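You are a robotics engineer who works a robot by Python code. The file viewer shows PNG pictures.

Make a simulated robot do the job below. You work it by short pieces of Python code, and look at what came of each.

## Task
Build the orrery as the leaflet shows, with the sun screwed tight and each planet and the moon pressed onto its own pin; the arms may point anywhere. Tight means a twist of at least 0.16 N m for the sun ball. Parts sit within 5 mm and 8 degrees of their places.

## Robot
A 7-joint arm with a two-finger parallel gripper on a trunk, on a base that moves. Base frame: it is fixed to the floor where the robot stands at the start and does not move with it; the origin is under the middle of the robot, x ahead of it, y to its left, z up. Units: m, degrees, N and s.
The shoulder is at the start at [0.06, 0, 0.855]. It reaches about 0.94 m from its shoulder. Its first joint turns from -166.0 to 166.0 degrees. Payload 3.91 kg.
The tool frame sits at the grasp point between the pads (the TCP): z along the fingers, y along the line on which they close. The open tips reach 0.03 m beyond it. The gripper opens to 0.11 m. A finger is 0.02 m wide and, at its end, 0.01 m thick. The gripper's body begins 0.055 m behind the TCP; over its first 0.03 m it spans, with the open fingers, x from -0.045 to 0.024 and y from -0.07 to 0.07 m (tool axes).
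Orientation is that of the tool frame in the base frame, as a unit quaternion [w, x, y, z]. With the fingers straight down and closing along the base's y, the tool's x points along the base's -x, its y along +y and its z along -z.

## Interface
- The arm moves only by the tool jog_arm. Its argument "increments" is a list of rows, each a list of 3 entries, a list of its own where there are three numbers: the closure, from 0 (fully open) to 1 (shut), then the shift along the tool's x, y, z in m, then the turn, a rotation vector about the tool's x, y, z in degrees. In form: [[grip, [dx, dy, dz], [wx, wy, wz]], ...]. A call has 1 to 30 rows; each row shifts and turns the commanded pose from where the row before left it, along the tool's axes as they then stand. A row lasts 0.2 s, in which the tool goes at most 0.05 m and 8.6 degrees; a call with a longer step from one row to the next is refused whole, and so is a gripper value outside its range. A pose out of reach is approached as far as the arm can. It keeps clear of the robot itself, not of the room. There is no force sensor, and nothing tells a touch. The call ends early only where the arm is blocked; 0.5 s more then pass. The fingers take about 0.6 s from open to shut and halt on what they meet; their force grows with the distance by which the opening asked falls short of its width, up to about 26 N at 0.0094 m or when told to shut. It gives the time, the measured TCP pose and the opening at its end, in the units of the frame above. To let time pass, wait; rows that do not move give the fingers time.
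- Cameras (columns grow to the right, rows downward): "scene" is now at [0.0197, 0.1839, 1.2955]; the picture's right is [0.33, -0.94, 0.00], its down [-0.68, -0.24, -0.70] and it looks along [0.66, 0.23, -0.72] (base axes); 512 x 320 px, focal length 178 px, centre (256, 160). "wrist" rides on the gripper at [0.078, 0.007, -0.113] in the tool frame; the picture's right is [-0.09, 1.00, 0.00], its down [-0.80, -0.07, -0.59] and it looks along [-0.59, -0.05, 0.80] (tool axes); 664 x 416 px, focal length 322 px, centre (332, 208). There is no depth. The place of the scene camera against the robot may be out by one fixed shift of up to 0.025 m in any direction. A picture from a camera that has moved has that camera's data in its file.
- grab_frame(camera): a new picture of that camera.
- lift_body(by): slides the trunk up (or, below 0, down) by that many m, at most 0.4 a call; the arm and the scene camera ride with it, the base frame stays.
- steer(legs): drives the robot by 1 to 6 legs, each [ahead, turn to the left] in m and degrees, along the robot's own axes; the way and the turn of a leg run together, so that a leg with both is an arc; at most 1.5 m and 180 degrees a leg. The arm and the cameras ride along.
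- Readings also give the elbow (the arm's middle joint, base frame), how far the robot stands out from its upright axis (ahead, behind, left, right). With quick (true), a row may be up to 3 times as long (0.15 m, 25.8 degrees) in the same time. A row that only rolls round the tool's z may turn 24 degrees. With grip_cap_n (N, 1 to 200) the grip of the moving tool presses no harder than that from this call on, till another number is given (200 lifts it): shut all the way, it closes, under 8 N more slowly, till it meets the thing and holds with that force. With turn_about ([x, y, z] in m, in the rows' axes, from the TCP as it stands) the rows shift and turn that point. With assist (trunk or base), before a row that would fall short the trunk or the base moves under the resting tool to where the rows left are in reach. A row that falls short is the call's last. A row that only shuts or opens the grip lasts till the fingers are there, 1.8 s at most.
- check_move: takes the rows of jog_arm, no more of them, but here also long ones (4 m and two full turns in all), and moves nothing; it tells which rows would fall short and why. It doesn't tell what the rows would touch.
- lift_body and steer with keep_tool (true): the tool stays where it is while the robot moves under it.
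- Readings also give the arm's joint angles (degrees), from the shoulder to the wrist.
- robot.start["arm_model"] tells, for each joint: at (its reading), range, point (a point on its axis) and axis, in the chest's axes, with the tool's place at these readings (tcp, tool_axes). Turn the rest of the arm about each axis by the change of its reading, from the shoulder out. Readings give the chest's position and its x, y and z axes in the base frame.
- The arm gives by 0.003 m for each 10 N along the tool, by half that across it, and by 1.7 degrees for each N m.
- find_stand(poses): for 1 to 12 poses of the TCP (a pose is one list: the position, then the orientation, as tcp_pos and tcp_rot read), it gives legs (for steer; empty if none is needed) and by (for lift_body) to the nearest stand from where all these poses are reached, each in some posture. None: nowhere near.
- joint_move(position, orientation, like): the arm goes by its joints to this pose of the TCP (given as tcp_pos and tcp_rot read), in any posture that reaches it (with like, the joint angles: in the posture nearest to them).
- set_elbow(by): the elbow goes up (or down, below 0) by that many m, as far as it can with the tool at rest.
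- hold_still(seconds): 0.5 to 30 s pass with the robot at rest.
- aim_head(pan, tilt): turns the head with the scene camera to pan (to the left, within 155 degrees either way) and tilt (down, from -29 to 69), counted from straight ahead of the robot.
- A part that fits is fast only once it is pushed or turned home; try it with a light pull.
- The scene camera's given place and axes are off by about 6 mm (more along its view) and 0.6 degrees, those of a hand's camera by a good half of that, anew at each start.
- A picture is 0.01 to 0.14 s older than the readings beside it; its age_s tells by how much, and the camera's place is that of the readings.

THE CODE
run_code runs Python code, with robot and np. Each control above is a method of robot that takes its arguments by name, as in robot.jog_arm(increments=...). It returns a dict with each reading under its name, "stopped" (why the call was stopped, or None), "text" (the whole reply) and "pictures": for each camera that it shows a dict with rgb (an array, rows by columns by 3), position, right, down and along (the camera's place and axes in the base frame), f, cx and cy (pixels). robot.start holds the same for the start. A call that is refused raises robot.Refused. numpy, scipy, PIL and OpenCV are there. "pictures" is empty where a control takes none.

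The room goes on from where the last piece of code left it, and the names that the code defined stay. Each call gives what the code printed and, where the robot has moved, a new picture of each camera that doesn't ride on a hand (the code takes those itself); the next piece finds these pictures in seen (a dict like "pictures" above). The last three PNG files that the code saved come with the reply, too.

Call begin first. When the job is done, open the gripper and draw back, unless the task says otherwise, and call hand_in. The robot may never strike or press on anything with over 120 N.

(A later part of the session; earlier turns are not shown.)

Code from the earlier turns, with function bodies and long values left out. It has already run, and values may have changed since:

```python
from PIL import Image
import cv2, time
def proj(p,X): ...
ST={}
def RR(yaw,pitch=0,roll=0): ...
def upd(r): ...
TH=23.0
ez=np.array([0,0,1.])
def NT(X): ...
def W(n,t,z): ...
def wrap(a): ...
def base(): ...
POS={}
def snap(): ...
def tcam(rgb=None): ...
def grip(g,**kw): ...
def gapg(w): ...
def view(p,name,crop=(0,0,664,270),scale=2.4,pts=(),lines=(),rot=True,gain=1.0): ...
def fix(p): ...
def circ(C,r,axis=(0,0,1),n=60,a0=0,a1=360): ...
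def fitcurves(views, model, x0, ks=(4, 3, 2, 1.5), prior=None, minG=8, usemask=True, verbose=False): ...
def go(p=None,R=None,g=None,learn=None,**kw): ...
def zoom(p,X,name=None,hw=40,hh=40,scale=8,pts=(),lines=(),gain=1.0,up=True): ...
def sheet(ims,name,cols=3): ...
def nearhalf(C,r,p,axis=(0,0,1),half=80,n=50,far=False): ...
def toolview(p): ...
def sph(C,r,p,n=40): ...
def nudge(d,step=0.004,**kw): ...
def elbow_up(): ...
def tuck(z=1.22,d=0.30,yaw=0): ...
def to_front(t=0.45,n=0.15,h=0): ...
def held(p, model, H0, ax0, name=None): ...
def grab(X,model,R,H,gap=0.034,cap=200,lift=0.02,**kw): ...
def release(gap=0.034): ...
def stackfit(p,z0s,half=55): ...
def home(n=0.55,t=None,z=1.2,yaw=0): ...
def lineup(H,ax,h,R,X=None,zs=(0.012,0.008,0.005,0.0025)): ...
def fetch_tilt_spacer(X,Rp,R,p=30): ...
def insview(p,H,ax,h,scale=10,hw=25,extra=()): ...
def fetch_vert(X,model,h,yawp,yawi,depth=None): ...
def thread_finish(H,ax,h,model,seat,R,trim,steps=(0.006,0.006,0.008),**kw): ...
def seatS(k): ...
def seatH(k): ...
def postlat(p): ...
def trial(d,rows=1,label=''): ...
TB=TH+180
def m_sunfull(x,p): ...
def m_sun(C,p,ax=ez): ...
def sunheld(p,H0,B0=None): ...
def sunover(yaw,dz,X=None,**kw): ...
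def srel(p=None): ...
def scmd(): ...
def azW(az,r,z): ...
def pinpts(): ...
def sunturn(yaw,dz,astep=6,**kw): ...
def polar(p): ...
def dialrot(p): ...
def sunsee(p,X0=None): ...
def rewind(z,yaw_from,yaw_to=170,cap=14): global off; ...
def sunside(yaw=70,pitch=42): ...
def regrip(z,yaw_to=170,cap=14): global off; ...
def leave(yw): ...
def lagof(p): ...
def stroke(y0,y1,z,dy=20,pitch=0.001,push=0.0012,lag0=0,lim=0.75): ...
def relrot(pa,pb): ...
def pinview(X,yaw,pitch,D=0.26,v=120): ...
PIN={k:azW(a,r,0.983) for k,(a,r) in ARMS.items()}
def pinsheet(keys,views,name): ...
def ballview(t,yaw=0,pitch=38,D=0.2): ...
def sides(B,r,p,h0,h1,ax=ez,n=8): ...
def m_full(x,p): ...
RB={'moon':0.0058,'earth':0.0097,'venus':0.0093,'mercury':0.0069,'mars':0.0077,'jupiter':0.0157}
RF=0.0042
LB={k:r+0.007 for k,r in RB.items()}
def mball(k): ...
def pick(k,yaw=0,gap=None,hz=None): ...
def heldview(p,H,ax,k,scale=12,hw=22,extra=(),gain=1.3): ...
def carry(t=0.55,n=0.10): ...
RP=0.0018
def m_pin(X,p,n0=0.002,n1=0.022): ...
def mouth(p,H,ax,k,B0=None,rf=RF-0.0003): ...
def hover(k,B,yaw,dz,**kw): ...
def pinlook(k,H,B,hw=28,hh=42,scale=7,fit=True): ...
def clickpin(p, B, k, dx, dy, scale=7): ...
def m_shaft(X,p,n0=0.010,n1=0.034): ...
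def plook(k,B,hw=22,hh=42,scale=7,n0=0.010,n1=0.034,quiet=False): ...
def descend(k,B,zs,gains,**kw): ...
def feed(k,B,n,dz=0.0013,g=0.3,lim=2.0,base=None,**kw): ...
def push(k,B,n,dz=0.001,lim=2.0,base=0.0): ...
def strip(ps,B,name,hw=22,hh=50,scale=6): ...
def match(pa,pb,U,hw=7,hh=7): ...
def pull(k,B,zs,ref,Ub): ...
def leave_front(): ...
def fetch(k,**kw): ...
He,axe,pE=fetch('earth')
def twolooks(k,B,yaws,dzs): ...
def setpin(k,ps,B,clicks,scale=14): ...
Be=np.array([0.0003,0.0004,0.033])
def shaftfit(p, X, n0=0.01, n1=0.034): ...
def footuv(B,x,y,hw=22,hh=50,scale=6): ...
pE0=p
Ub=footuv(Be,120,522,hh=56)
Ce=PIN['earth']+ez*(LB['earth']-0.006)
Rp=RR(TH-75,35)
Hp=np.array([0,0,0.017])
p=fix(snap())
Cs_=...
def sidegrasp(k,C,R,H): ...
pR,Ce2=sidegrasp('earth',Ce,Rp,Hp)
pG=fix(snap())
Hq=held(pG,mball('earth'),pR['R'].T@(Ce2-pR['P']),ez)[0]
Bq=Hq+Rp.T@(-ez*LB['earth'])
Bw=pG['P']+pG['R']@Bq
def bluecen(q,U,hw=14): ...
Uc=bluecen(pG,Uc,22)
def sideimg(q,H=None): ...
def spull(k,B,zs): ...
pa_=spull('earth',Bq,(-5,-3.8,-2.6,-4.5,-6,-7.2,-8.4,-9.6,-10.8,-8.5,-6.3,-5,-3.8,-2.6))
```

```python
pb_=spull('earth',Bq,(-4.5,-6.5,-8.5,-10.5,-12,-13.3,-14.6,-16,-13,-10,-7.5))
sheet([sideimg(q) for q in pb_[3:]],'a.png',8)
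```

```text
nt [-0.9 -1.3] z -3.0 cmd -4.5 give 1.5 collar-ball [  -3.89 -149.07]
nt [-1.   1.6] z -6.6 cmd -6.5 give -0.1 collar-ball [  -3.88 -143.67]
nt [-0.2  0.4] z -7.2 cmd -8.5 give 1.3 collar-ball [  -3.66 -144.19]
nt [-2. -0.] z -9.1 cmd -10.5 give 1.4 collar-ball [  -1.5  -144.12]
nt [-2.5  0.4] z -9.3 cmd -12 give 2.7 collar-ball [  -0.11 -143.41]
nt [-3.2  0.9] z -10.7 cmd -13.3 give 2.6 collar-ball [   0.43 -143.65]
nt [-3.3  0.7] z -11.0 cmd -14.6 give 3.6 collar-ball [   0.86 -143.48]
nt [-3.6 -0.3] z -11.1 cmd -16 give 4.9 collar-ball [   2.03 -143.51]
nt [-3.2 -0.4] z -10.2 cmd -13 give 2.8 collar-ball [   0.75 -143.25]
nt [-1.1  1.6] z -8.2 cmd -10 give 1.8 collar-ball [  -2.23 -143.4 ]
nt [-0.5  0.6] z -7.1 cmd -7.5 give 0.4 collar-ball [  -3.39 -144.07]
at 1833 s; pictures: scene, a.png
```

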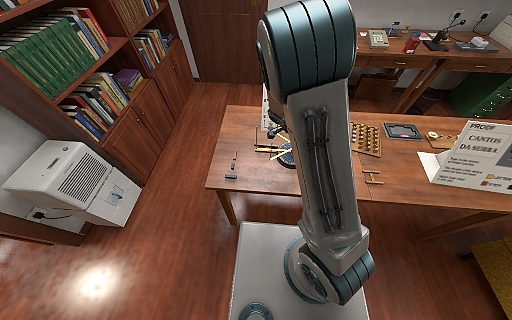

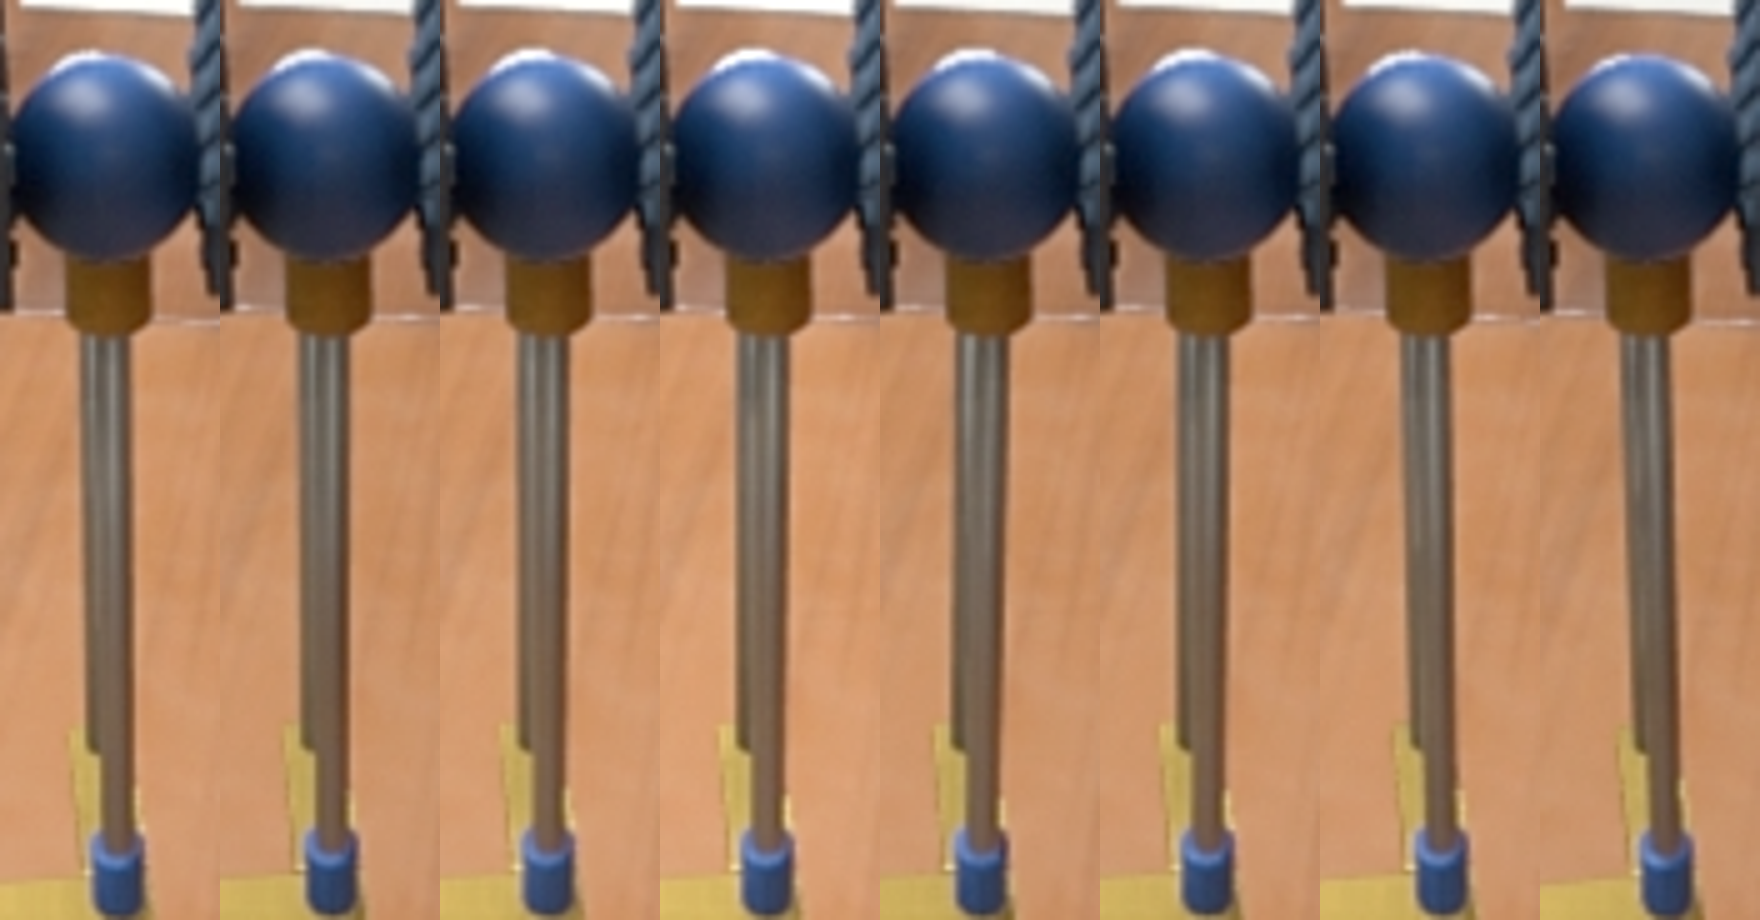

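```python
pc_=spull('earth',Bq,(-6.5,-5.6,-4.8,-4.0,-3.2,-2.4))
sheet([sideimg(q) for q in pc_],'a.png',6)
```

```text
nt [ 0.1 -1. ] z -6.1 cmd -6.5 give 0.4 collar-ball [  -3.46 -146.58]
nt [ 0.2 -1. ] z -6.1 cmd -5.6 give -0.5 collar-ball [  -3.58 -146.36]
nt [-0.5 -1. ] z -4.8 cmd -4.8 give -0.0 collar-ball [  -3.59 -147.32]
nt [-0.6 -1.4] z -4.0 cmd -4.0 give 0.0 collar-ball [  -3.8  -148.57]
nt [ 0.  -0.7] z -2.9 cmd -3.2 give 0.3 collar-ball [  -3.84 -149.54]
nt [ 0.1 -0.7] z -2.9 cmd -2.4 give -0.5 collar-ball [  -4.02 -149.39]
at 1836 s; pictures: scene, a.png
```

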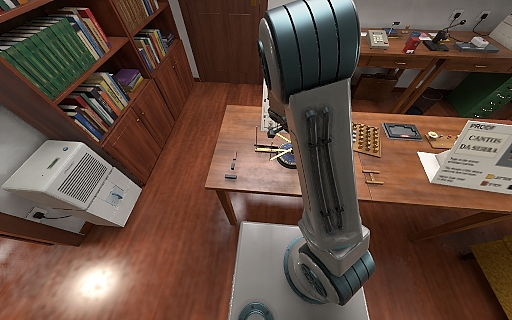

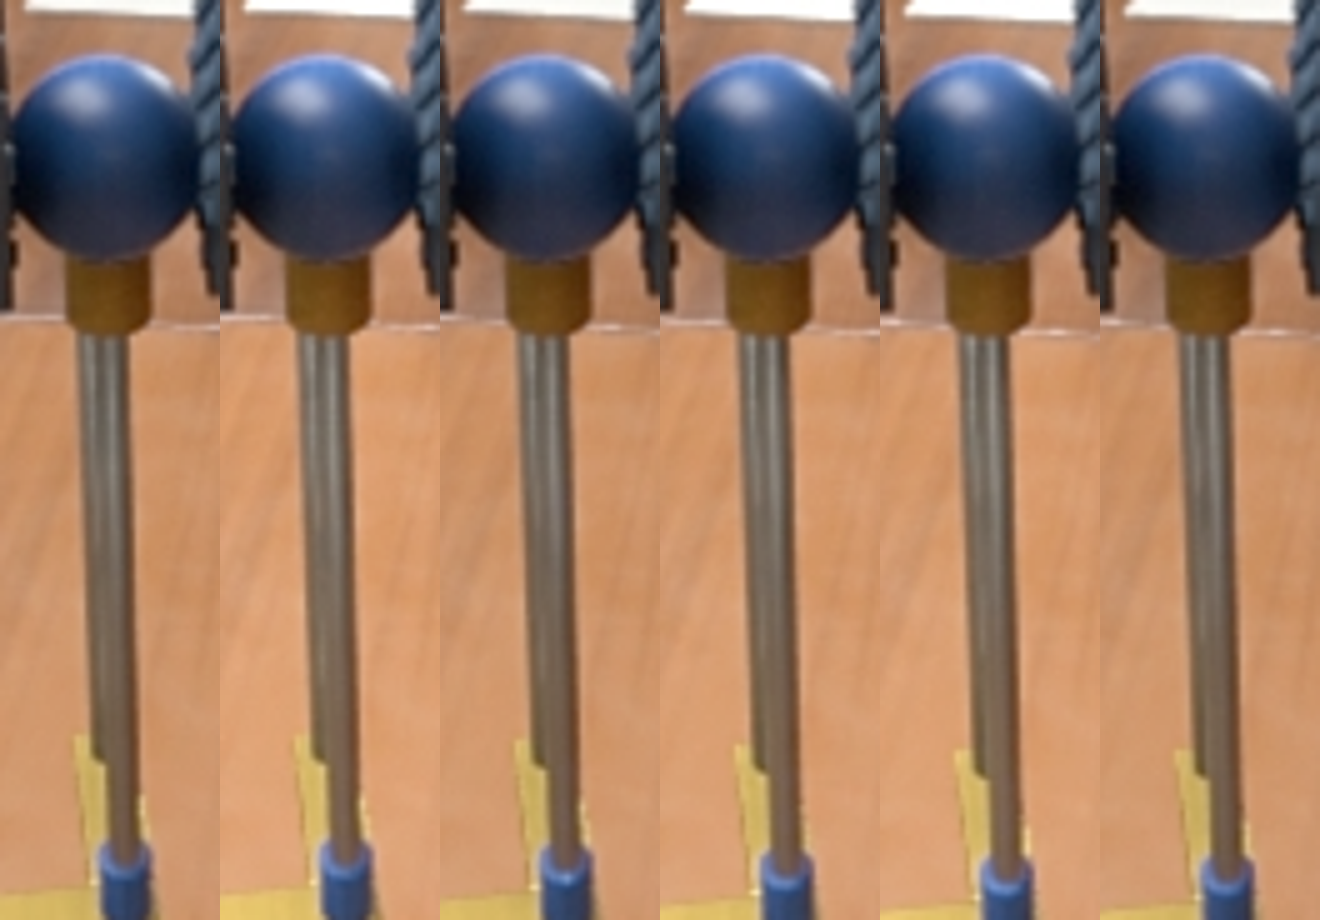

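```python
pd_=spull('earth',Bq,(0,4,9))
upd(robot.hold_still(seconds=1.0))
tgt=W(-0.0005,-0.0005,0)
def sline(k,B,zs,g=0.5):
    out=[]
    for z in zs:
        p=fix(snap());e=p['P']+p['R']@B-PIN[k]-tgt
        nudge([-g*e[0],-g*e[1],z/1000-e[2]],step=0.0015);p=fix(snap());out.append(p)
        print('nt',(NT(p['P']+p['R']@B-PIN[k])*1000).round(1),'cmd z',round((ST['cp']+ST['cR']@B-PIN[k])[2]*1000,1))
    return out
pe_=sline('earth',Bq,(6,4,2.5))
sheet([sideimg(q) for q in pd_+pe_],'a.png',6)
```

```text
nt [-0.5 -0.4] z 0.2 cmd 0 give 0.2 collar-ball [  -4.28 -153.6 ]
nt [-0.  -1.5] z 5.3 cmd 4 give 1.3 collar-ball [  -4.59 -156.78]
nt [-1.3 -1.6] z 8.8 cmd 9 give -0.2 collar-ball [  -0.39 -158.15]
nt [-1.2 -2.1  6.3] cmd z 6.5
nt [-1.1  0.1  5. ] cmd z 4.2
nt [-0.7 -0.2  0.5] cmd z 1.6
at 1843 s; pictures: scene, a.png
```

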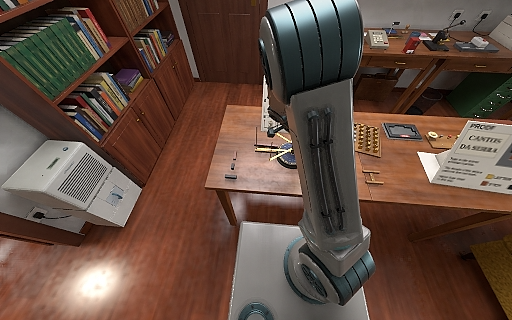

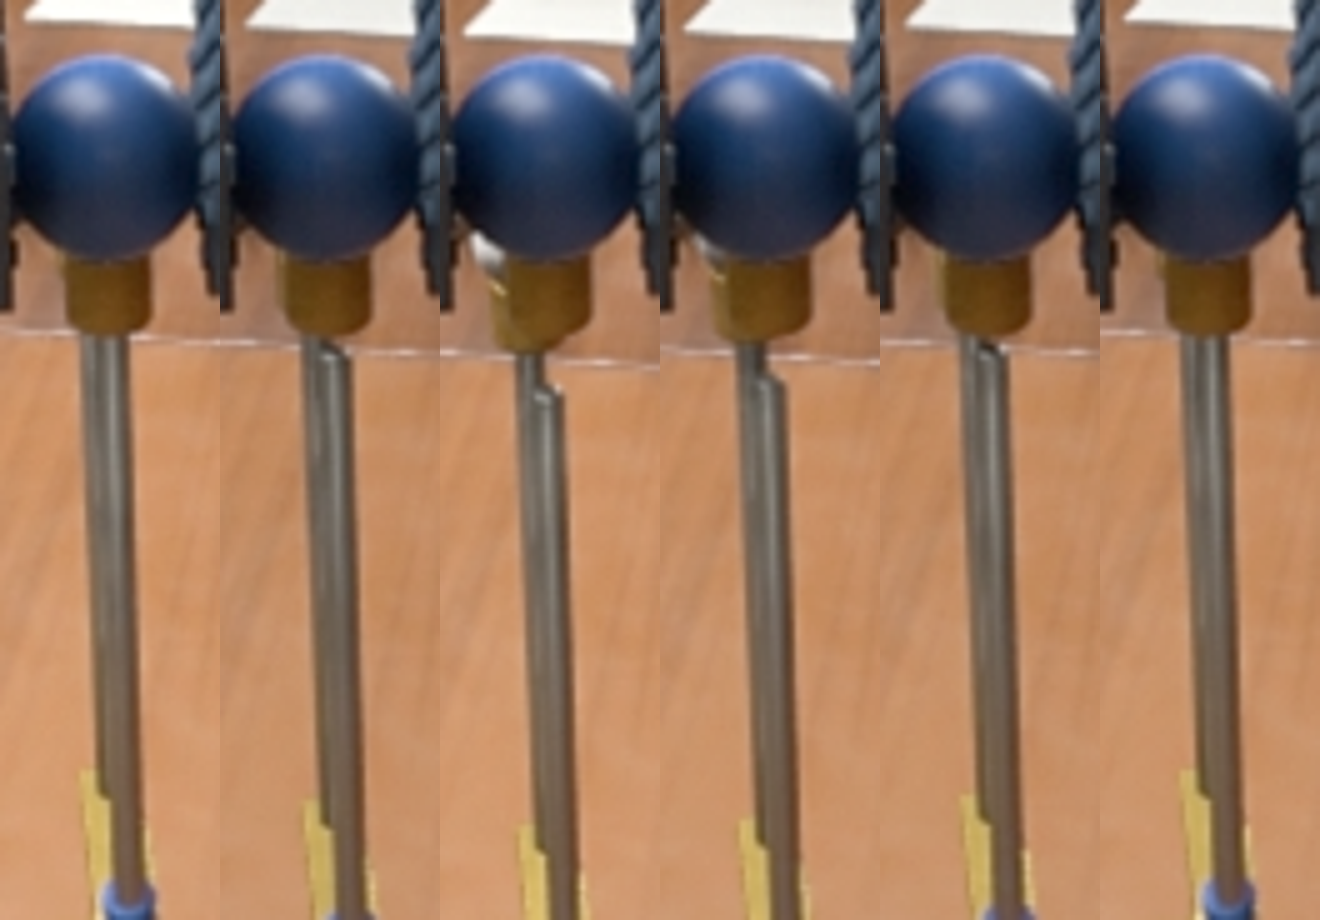

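```python
pf_=spull('earth',Bq,(0,-1.5,-3,-4.5,-6,-7.5,-9,-11,-13,-14.5,-11,-8,-6.8,-5.8,-4.8))
sheet([sideimg(q) for q in pf_[3::2]+pf_[-1:]],'a.png',7)
```

```text
nt [-0.7 -0.1] z 0.5 cmd 0 give 0.5 collar-ball [  -4.42 -153.44]
nt [-0.3  0.2] z -1.0 cmd -1.5 give 0.5 collar-ball [  -4.57 -152.31]
nt [-0.1  1. ] z -1.8 cmd -3 give 1.2 collar-ball [  -5.41 -150.29]
nt [-0.3 -0.4] z -2.9 cmd -4.5 give 1.6 collar-ball [  -5.05 -148.1 ]
nt [0.3 0.7] z -4.5 cmd -6 give 1.5 collar-ball [  -5.49 -146.11]
nt [ 0.9 -0.2] z -5.9 cmd -7.5 give 1.6 collar-ball [  -4.4  -144.51]
nt [-1.1 -0.3] z -6.3 cmd -9 give 2.7 collar-ball [  -3.59 -145.04]
nt [-1.1  0. ] z -7.7 cmd -11 give 3.3 collar-ball [  -2.51 -145.44]
err [-0.0015 -0.0031  0.0056] [-0.2578  0.1131 -0.3482]
nt [-1.4 -0.3] z -7.7 cmd -13 give 5.3 collar-ball [  -1.42 -145.71]
err [-0.0042 -0.0041  0.0056] [-0.3082  0.2592 -0.3943]
nt [-4.  -0.3] z -8.9 cmd -14.5 give 5.6 collar-ball [   0.69 -145.66]
nt [-1.2 -0.1] z -7.7 cmd -11 give 3.3 collar-ball [  -0.56 -145.11]
nt [-0.4  0.2] z -7.0 cmd -8 give 1.0 collar-ball [  -2.44 -144.95]
nt [0.5 0.2] z -6.4 cmd -6.8 give 0.4 collar-ball [  -3.62 -144.66]
nt [1.6 1. ] z -4.5 cmd -5.8 give 1.3 collar-ball [  -5.77 -144.38]
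nt [0.8 0.8] z -4.2 cmd -4.8 give 0.6 collar-ball [  -7.  -144.3]
at 1854 s; pictures: scene, a.png
```

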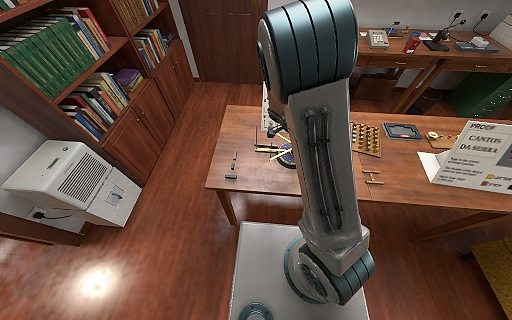

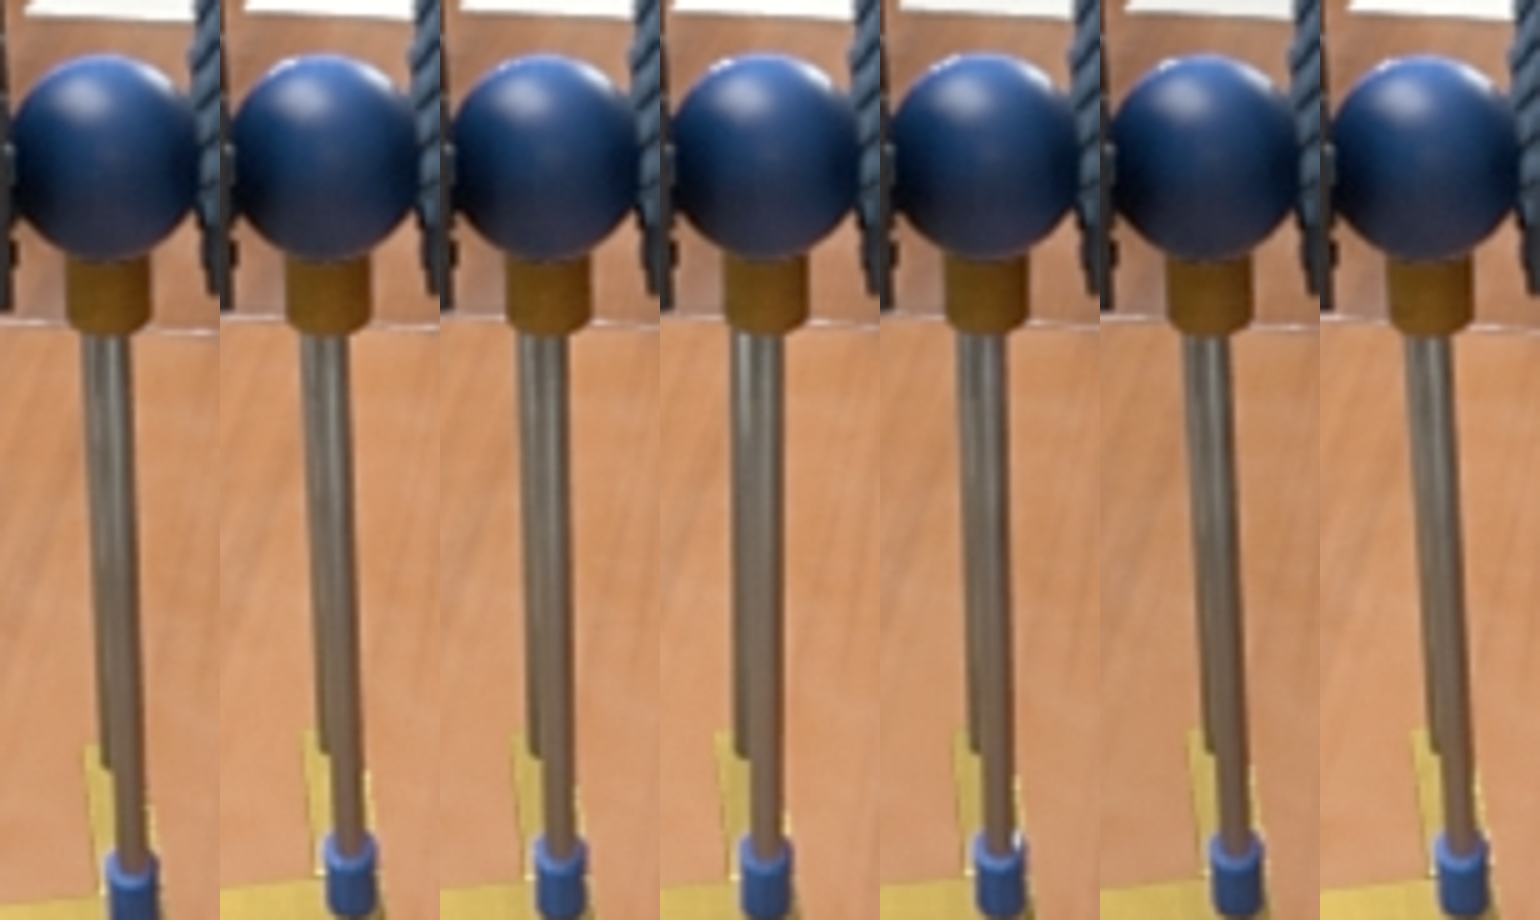

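```python
pg_=spull('earth',Bq,(-6.2,-7.4))
release(0.032);p=fix(snap())
Hq2=held(p,mball('earth'),Hq,ez)[0];print('released',bluecen(p,Uc)-proj(tcam(),Hq2))
nudge(-Rp[:,2]*0.015,step=0.004);nudge(-Rp[:,2]*0.035,step=0.01)
p=fix(snap());view(p,'a.png')
go(ST['cp']+ez*0.07,step=0.02);go(W(0.59,0.58,1.15),RR(TH-75,0),step=0.02);elbow_up();print(ST['q'])
```

```text
nt [0.1 0.9] z -4.7 cmd -6.2 give 1.5 collar-ball [  -6.4  -144.33]
nt [ 0.4 -0.6] z -5.7 cmd -7.4 give 1.7 collar-ball [  -5.76 -144.73]
released [  -4.9956 -145.0711]
[-22.6, 11.8, -22.4, 109.1, 5.3, 60.1, 72.8]
at 1862 s; pictures: scene, a.png
```

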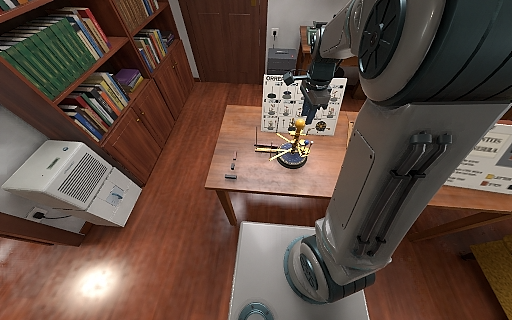

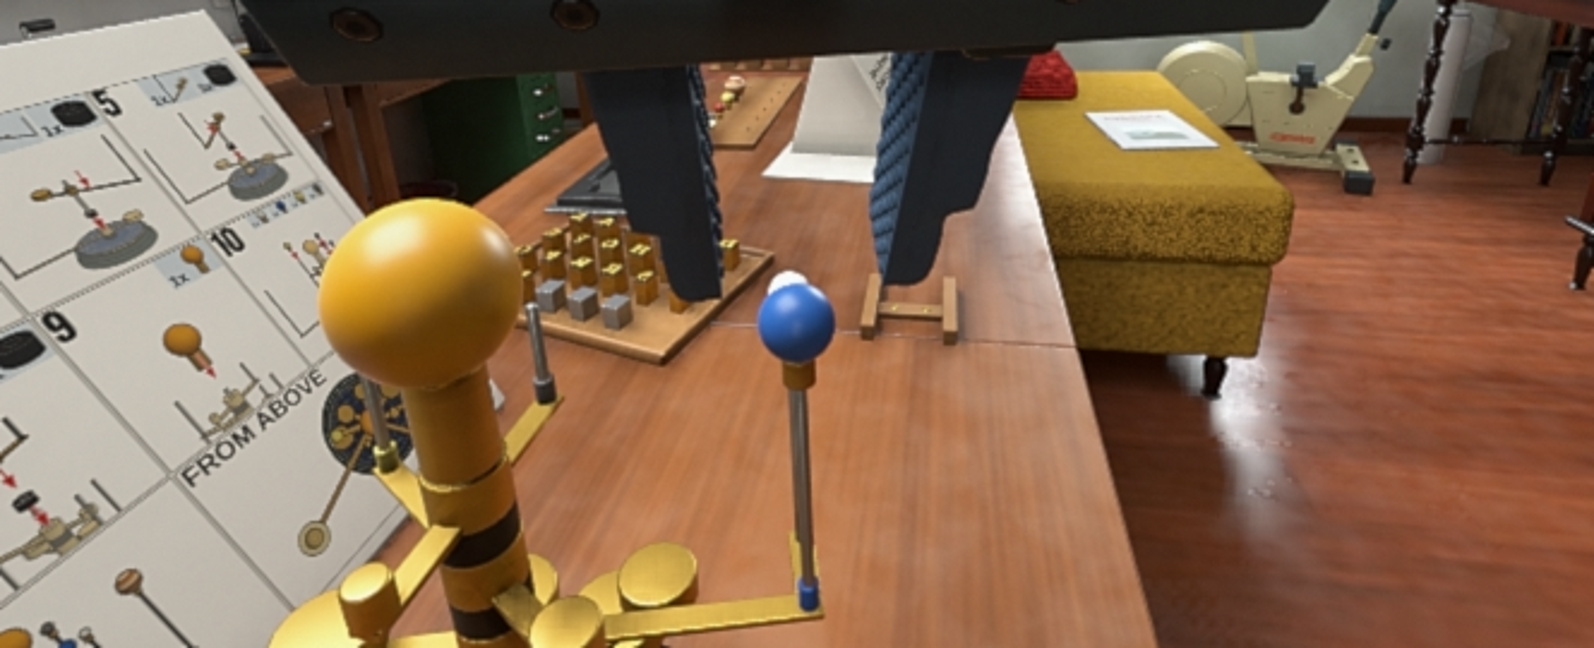

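```python
def pick(k,yaw=0,pitch=20,gap=None,d=None):
    R=RR(TB+yaw,pitch);X=POS[k];s,c=np.sin(np.radians(pitch)),np.cos(np.radians(pitch))
    d=min(0.016,(LB[k]-0.0016-0.01*s)/c) if d is None else d
    H=np.array([0,0,0.03-d]);gap=2*RB[k]+0.014 if gap is None else gap
    go(X+ez*0.2,RR(TB+yaw,0),g=gapg(gap),step=0.025);elbow_up()
    go(X-R@H+ez*0.08,R,step=0.02);print(ST['q'])
    H2,ax,ims=grab(X,mball(k),R,H,gap=gap,hs=(0.04,0.02,0.011,0.005,0.002),lift=0.012)
    nudge(ez*0.03,step=0.01)
    return H2,ax,ims
def m_ferr(H,B,q,rf=RF):
    ax=(H-B)/np.linalg.norm(H-B)
    return [(nearhalf(B,rf-0.0003,q,axis=ax,half=65,n=24),0)]
def mouth(p,H,ax,k,B0=None):
    q=toolview(p);H2,_=held(p,mball(k),H,ax)
    a=np.array([0,1.,0]);b=np.cross(a,ax)
    def f(x):
        v=-ax*LB[k]+a*x[0]+b*x[1];return H2+v/np.linalg.norm(v)*LB[k]
    x=fitcurves([q],lambda x,q:m_ferr(H2,f(x),q),[0,0],ks=(2.5,1.8,1.2),minG=4,usemask=False)
    print('mouth off (y,x mm)',(x*1000).round(2));return H2,f(x)
Hv,axv,pV=fetch('venus',yaw=90);print(Hv,axv,mouth(pV,Hv,axv,'venus'))
```

```text
Traceback (most recent call last):
  File "code150", line 20, in <module>
    Hv,axv,pV=fetch('venus',yaw=90);print(Hv,axv,mouth(pV,Hv,axv,'venus'))
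              ~~~~~^^^^^^^^^^^^^^^^
  File "code136", line 7, in fetch
    leave_front();to_back(t=NT(POS[k])[1]+0.0,n=1.50)
    ~~~~~~~~~~~^^
  File "code136", line 3, in leave_front
    go(np.r_[ST['cp'][:2],1.15],step=0.02)
             ~~~~~~~~^^^^
TypeError: 'NoneType' object is not subscriptable
at 1862 s; pictures: none, as the robot has not moved
```

```python
def sync():
    if ST['cp'] is None: ST['k']=1;ST['cp']=ST['p'].copy();ST['cR']=ST['R'].copy()
def leave_front():
    sync();yaw=np.degrees(np.arctan2(*(-ST['cR'][:2,0])[::-1]))-TH;yaw=wrap(yaw)
    go(np.r_[ST['cp'][:2],1.15],step=0.02)
    for y in np.linspace(yaw,0,3)[1:]: go(W(0.55,0.56,1.17),RR(TH+y,0),step=0.03)
    home(n=0.42,t=base()[1],z=1.22);tuck()
Hv,axv,pV=fetch('venus',yaw=90);print(Hv,axv,mouth(pV,Hv,axv,'venus'))
```

```text
[-2.3, -18.1, -1.3, 127.3, -0.3, 70.7, 1.0] [0.4208 0.5599 1.2192]
base [  1.496  -0.347 179.7  ]
[18.8, 51.9, 17.9, 90.4, 9.2, 41.7, -104.5]
grasp error (n,t,z mm) [-0.3 -0.9 -0.4]
gap 0.0166 held at [-0.001  -0.0001  0.0186] shift mm [-0.3 -0.1 -0.2]
mouth off (y,x mm) [ 0.19 -0.17]
[-0.001  -0.0001  0.0186] [-0.3429 -0.0001 -0.9394] (array([-0.0006, -0.0002,  0.0187]), array([ 0.0051, -0.    ,  0.034 ]))
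at 1924 s; pictures: scene, b.png, a.png, c.png
```

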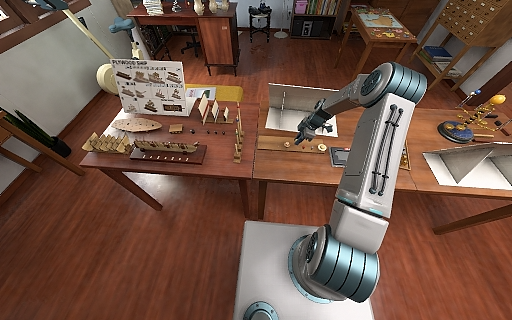

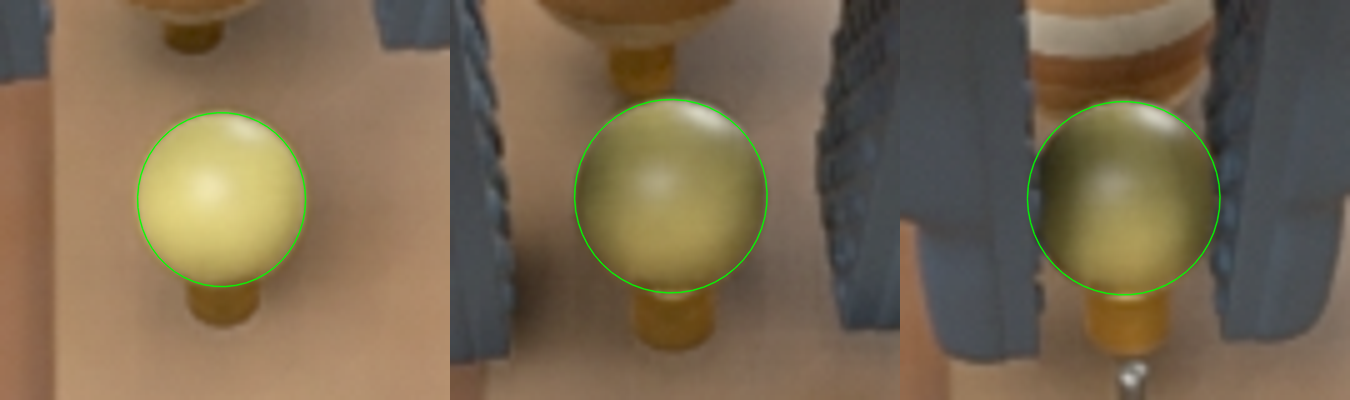

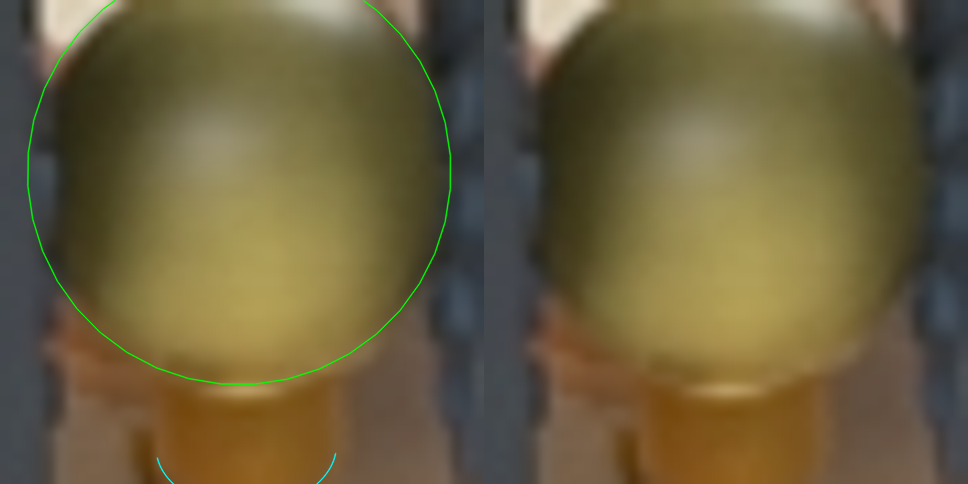

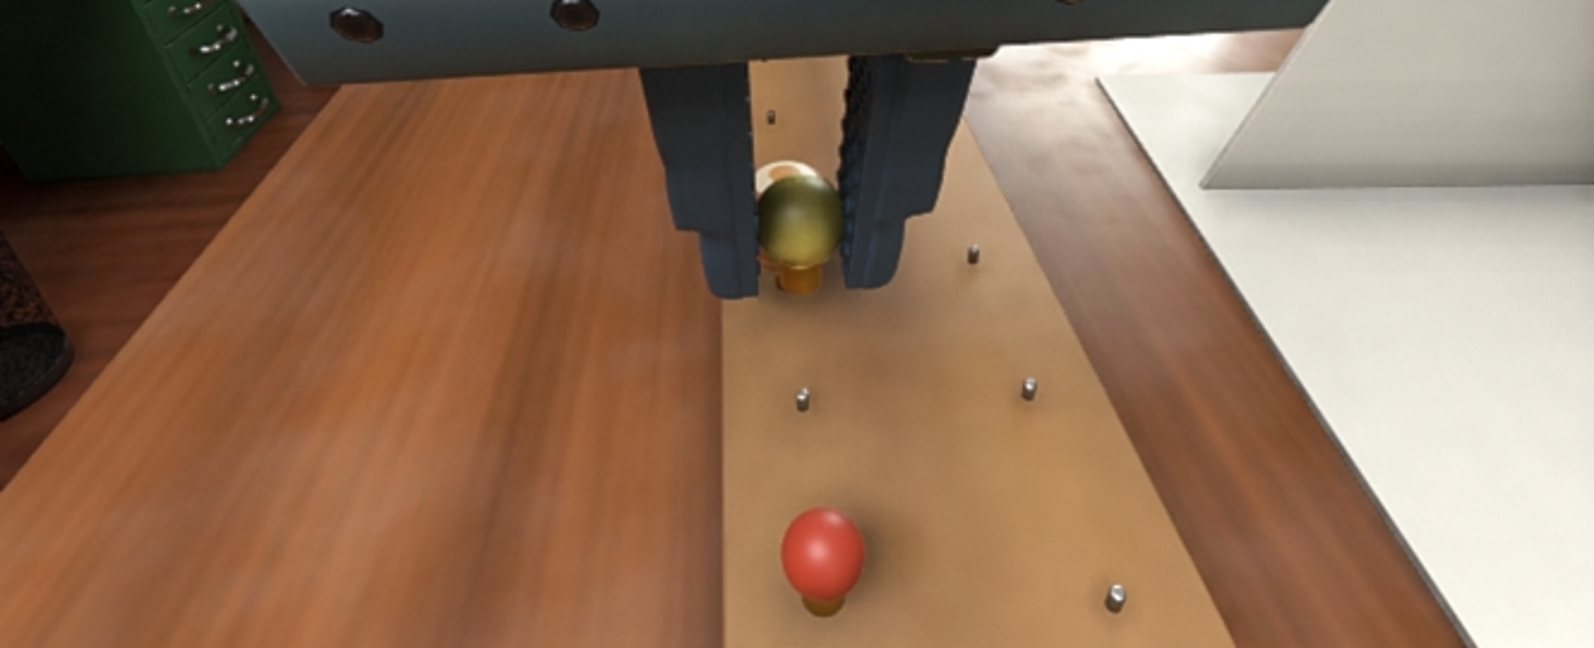

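```python
Bv=np.array([0.0048,0,0.0339]);PITCH=20
def hover(k,B,yaw,dz,**kw):
    R=RR(TH+yaw,PITCH);return go(PIN[k]+ez*dz-R@B,R,**kw)
def carry(t=0.55,n=0.10):
    go(np.r_[ST['cp'][:2],1.12],step=0.025);go(R=RR(TB,0));elbow_up();tuck();to_front(t=t,n=n);print(ST['gap'],ST['q'])
carry(t=0.55,n=0.15);home(n=0.52,t=0.55,z=1.18)
PIN['venus'][2]=0.9847
go(W(0.73,0.54,1.15),RR(TH+70,0),step=0.03)
pp=twolooks('venus',Bv,(135,60),(0.014,0.014))
print(mouth(pp[-1],Hv,axv,'venus'))
```

```text
base [0.151 0.544 0.   ]
0.0166 [-9.0, -21.2, -6.8, 129.4, -2.4, 71.9, 3.4]
[-2.9, -8.5, -1.4, 126.1, -0.6, 62.5, 1.7] [0.5214 0.5502 1.1803]
135 mouth-pin [ 0.3 -0.5 14.7] [17.8, 41.2, 18.2, 85.8, 1.8, 69.6, -138.4]
Traceback (most recent call last):
  File "code152", line 3, in hover
    R=RR(TH+yaw,PITCH);return go(PIN[k]+ez*dz-R@B,R,**kw)
                              ~~^^^^^^^^^^^^^^^^^^^^^^^^^
  File "code33", line 6, in go
    r=_go(p,R,g,**kw)
  File "code15", line 13, in go
    r=run(rows,**kw)
  File "code5", line 27, in run
    r=upd(robot.jog_arm(increments=rows[i:i+30],**kw))
          ~~~~~~~~~~~~~^^^^^^^^^^^^^^^^^^^^^^^^^^^^^^
Refused: row 1 steps farther than a row can; nothing moved
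at 1984 s; pictures: scene
```

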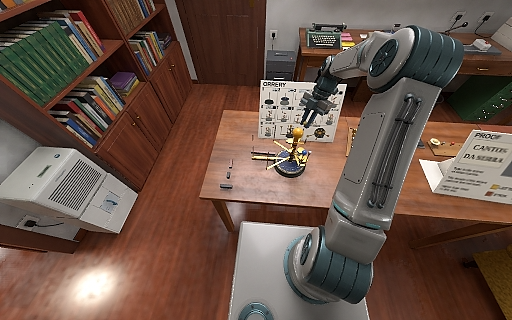

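```python
def twolooks(k,B,yaws,dzs,first=True,hh=24):
    ims=[];ps=[]
    if first: hover(k,B,yaws[0],0.085,step=0.025);elbow_up()
    for i,(y,dz) in enumerate(zip(yaws,dzs)):
        if i: hover(k,B,y,max(dzs)+0.004,astep=6)
        hover(k,B,y,dz,step=0.006)
        p=fix(snap());ps.append(p);Bw=p['P']+p['R']@B;X=np.r_[Bw[:2],PIN[k][2]]
        print(y,'mouth-pin',(NT(Bw-PIN[k])*1000).round(1),ST['q'])
        L=[(nearhalf(Bw,RF-0.0003,p,half=80),(0,255,255)),(circ(X,RP),(255,0,255))]
        ims+=[zoom(p,X,hw=16,hh=hh,scale=14,lines=l,up=False,gain=1.1) for l in (L,())]
    sheet(ims,'a.png',4);view(ps[-1],'b.png')
    return ps
pp=twolooks('venus',Bv,(135,60),(0.012,0.012),first=False)
print(mouth(pp[-1],Hv,axv,'venus'))
```

```text
135 mouth-pin [-0.9 -1.4 11.8] [17.9, 41.2, 18.2, 86.1, 1.7, 69.2, -138.5]
60 mouth-pin [-0.9  0.4 12.1] [14.8, 28.9, 8.1, 107.0, 23.8, 39.3, -86.0]
mouth off (y,x mm) [-0.18 -0.85]
(array([-0.0008, -0.0001,  0.0186]), array([ 0.0056, -0.0003,  0.0336]))
at 1988 s; pictures: scene, a.png, b.png
```

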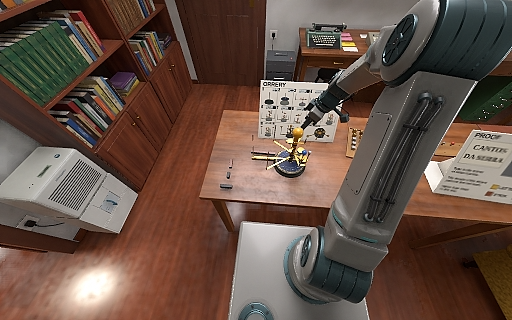

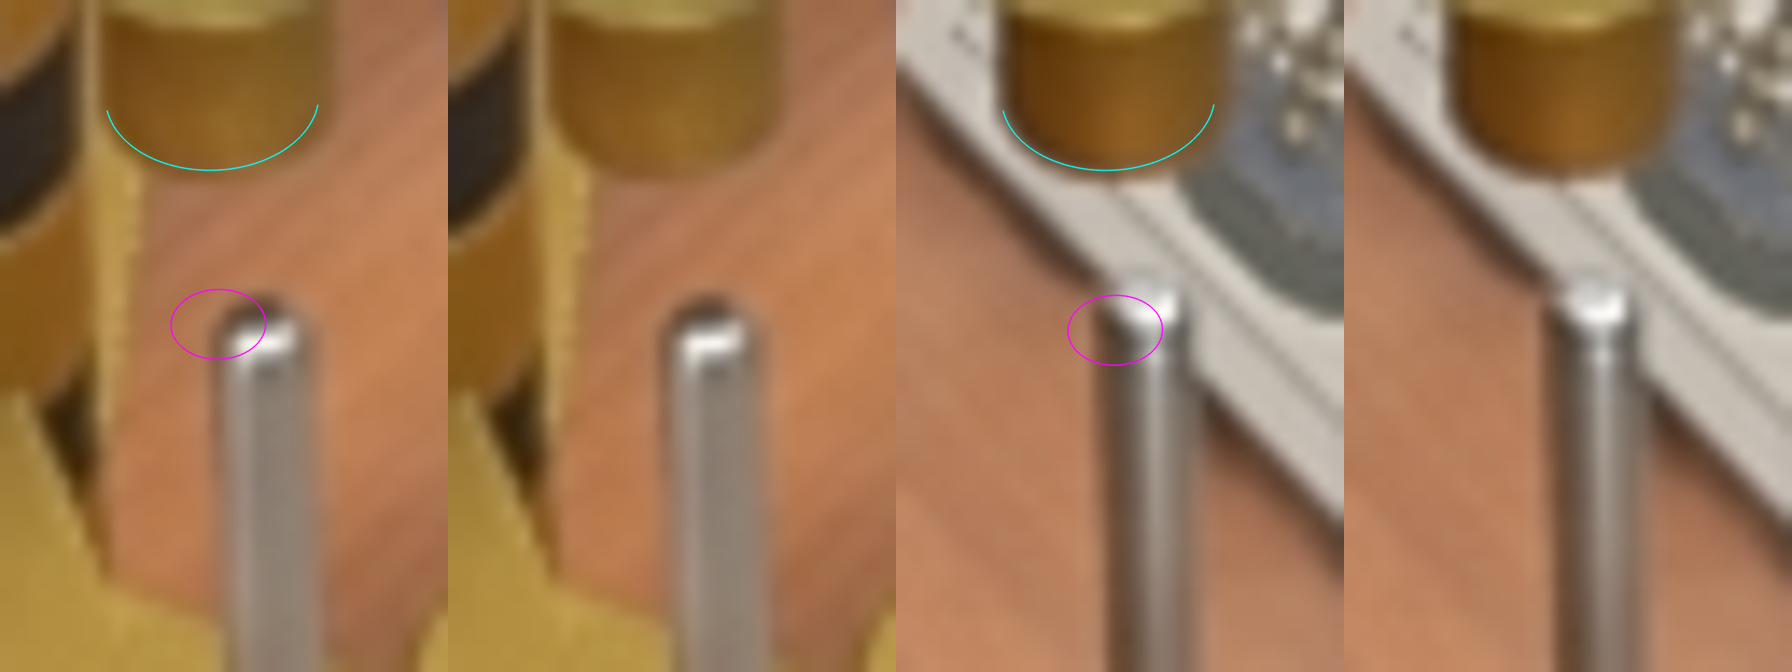

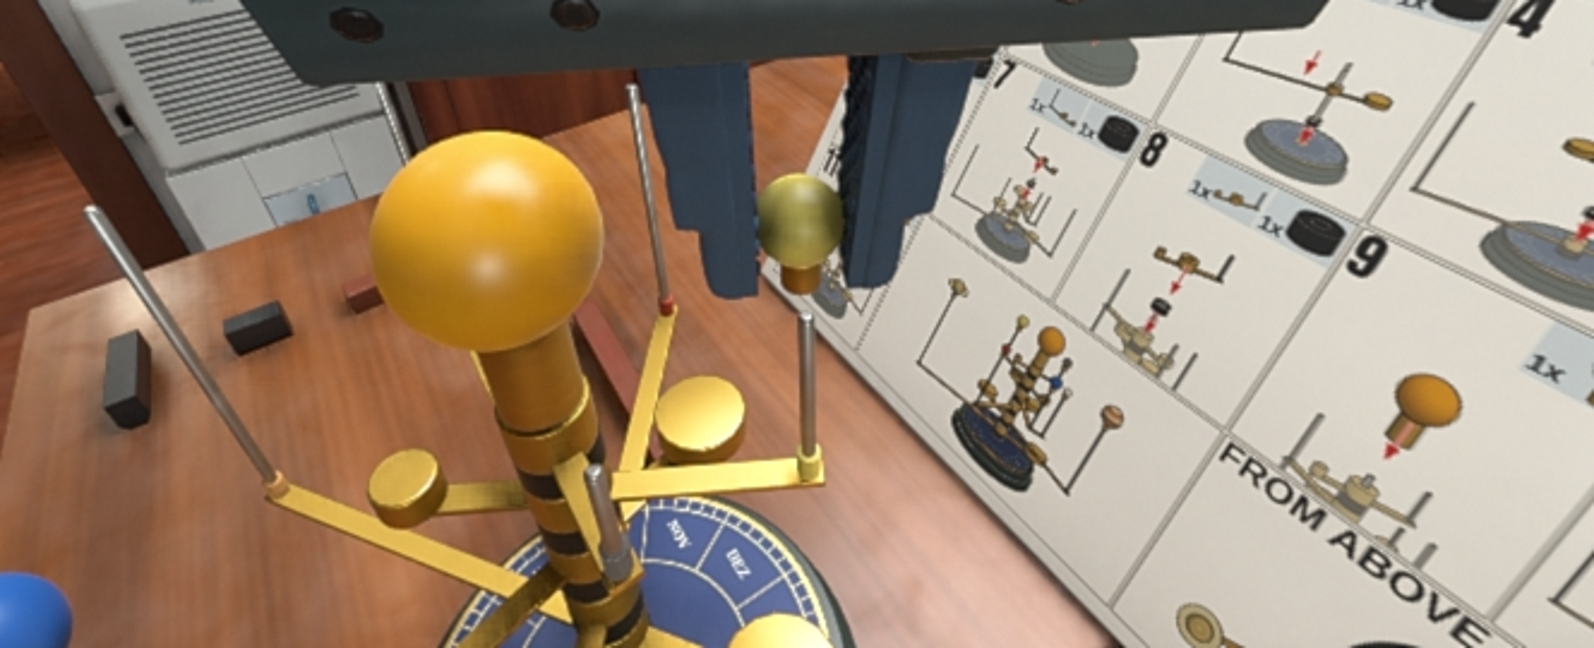

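```python
setpin('venus',pp,Bv,[(43.5,11),(29.5,-24)])
Bv=np.array([0.0049,-0.00015,0.0339])
p,e,ims=descend('venus',Bv,(0.009,0.0065,0.0045,0.003),(0.7,0.5,0.4,0.4),n0=0.005,n1=0.026)
sheet(ims,'a.png',4)
```

```text
each [array([0.7327, 0.5397, 0.9847]), array([0.7327, 0.5412, 0.9847])] tri [0.7325 0.5404 0.9848] [array([-0.5,  1. ]), array([-0.6, -1. ])] old [0.732  0.5405 0.9847]
new [0.7326 0.5404 0.9849]
tool xy [-3.7  1.1] z 11.9 cmd z 11.8 give 0.1 shaft off 0.4 gap 0.0166
tool xy [-2.3 -0.8] z 8.0 cmd z 8.9 give -0.9 shaft off 0.8 gap 0.0166
tool xy [-2.3  1.3] z 7.1 cmd z 7.4 give -0.3 shaft off 0.6 gap 0.0166
tool xy [-1.3 -0.1] z 3.7 cmd z 4.8 give -1.2 shaft off 0.1 gap 0.0166
tool xy [-1.  0.] z 2.9 cmd z 4.2 give -1.2 shaft off 0.2 gap 0.0166
at 1991 s; pictures: scene, a.png
```

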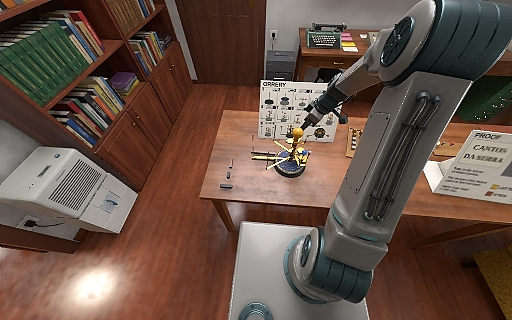

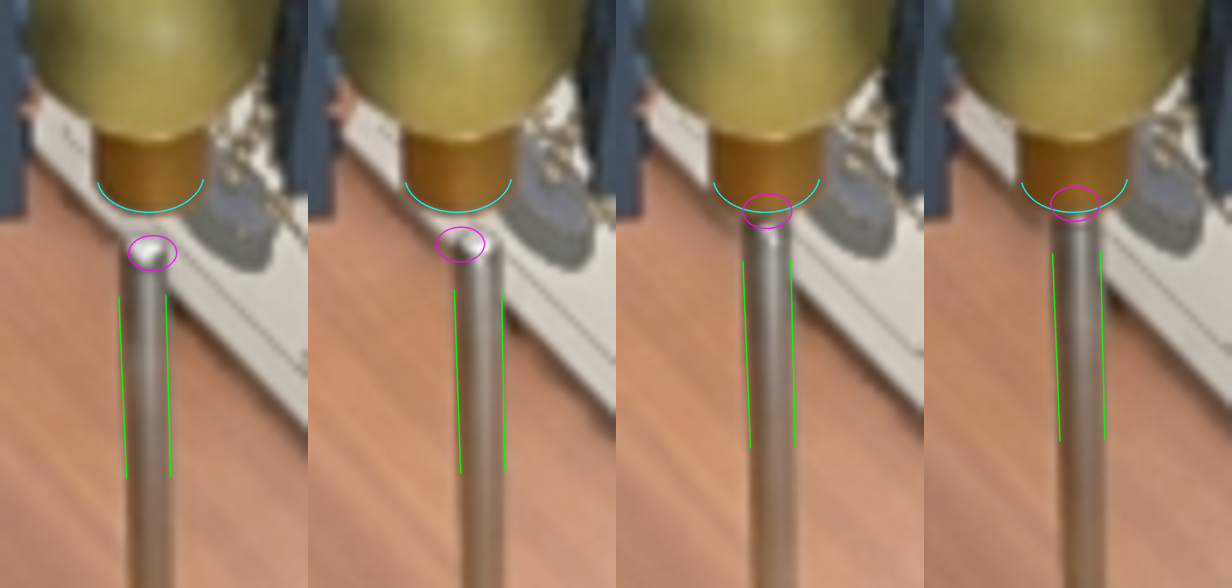

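```python
TR={}
def track0(k,p,h):
    TR['p']=p;TR['U']=proj(p,PIN[k]-ez*h);TR['last']=(p,TR['U'].copy())
def track(p):
    ga=cv2.cvtColor(TR['p']['rgb'],cv2.COLOR_RGB2GRAY).astype(np.float32);gb=cv2.cvtColor(p['rgb'],cv2.COLOR_RGB2GRAY).astype(np.float32)
    U=TR['U'];Ul=TR['last'][1];S=8;hw,hh=TR.get('hw',7),TR.get('hh',9)
    def patch(g,c,w,h): 
        M=np.array([[1/S,0,c[0]-0.5-w],[0,1/S,c[1]-0.5-h]]);return cv2.warpAffine(g,M,(2*w*S+1,2*h*S+1),flags=cv2.INTER_CUBIC|cv2.WARP_INVERSE_MAP)
    r=cv2.matchTemplate(patch(gb,Ul,hw+7,hh+7),patch(ga,U,hw,hh),cv2.TM_CCOEFF_NORMED)
    j=np.unravel_index(r.argmax(),r.shape);V=Ul+np.array([j[1],j[0]])/S-7;TR['last']=(p,V);return V,r.max()
def step(k,B,z):
    c=(ST['cp']+ST['cR']@B-PIN[k])[2]
    nudge([0,0,z/1000-c],step=0.001);p=fix(snap());e=(p['P']+p['R']@B-PIN[k])*1000;V,q=track(p)
    print('nt',NT(e)[:2].round(1),'z',round(e[2],1),'cmd',round(z,1),'give',round(e[2]-z,1),'collar',V.round(2),round(float(q),2),ST['gap'])
    return p,e[2]
def cmdz(k,B): return (ST['cp']+ST['cR']@B-PIN[k])[2]*1000
def slideon(k,B,base,lim=2.4,zmin=-13,dz=1.3):
    ps=[];z=cmdz(k,B)
    while z-dz>zmin:
        z-=dz;p,r=step(k,B,z);ps.append(p)
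        if r-z-base>lim: print('resists');break
    return ps
def strip2(ps,B,name='a.png',hh=55,dv=-25,hw=24):
    U=proj(tcam(),B)+[0,dv];ps=ps[-8:]
    sheet([zoom(q,U,hw=hw,hh=hh,scale=5,up=False,gain=1.2) for q in ps],name,len(ps))
track0('venus',p,0.0415);zoom(p,TR['U'],'b.png',hw=15,hh=15,scale=10,up=False,pts=[PIN['venus']-ez*0.0415])
ps=slideon('venus',Bv,-0.8);strip2(ps,Bv)
```

```text
nt [-1.  -0.6] z 2.5 cmd 2.9 give -0.4 collar [328.99  99.32] 0.99 0.0166
nt [1.  0.1] z 1.5 cmd 1.6 give -0.1 collar [329.49  98.44] 0.95 0.0166
nt [-0.7  0.7] z 0.2 cmd 0.3 give -0.0 collar [327.99 100.82] 0.98 0.0166
nt [-1.1 -0.1] z -0.8 cmd -1.0 give 0.2 collar [329.12 101.69] 0.99 0.0166
nt [-0.7 -0.1] z -3.0 cmd -2.3 give -0.6 collar [329.24 102.32] 0.99 0.0166
nt [-0.3  1.2] z -2.6 cmd -3.6 give 1.1 collar [328.62 103.07] 0.97 0.0166
nt [-0.5  1.1] z -4.3 cmd -4.9 give 0.6 collar [328.74 104.44] 0.97 0.0166
nt [-0.1  0.9] z -5.6 cmd -6.2 give 0.6 collar [328.74 105.94] 0.97 0.0166
nt [0.4 0.8] z -6.9 cmd -7.5 give 0.6 collar [328.74 107.69] 0.95 0.0166
nt [-0.  1.] z -8.1 cmd -8.8 give 0.8 collar [329.24 108.19] 0.96 0.0166
nt [0.2 0.9] z -8.3 cmd -10.1 give 1.8 collar [329.87 106.94] 0.96 0.0166
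resists
at 1997 s; pictures: scene, b.png, a.png
```

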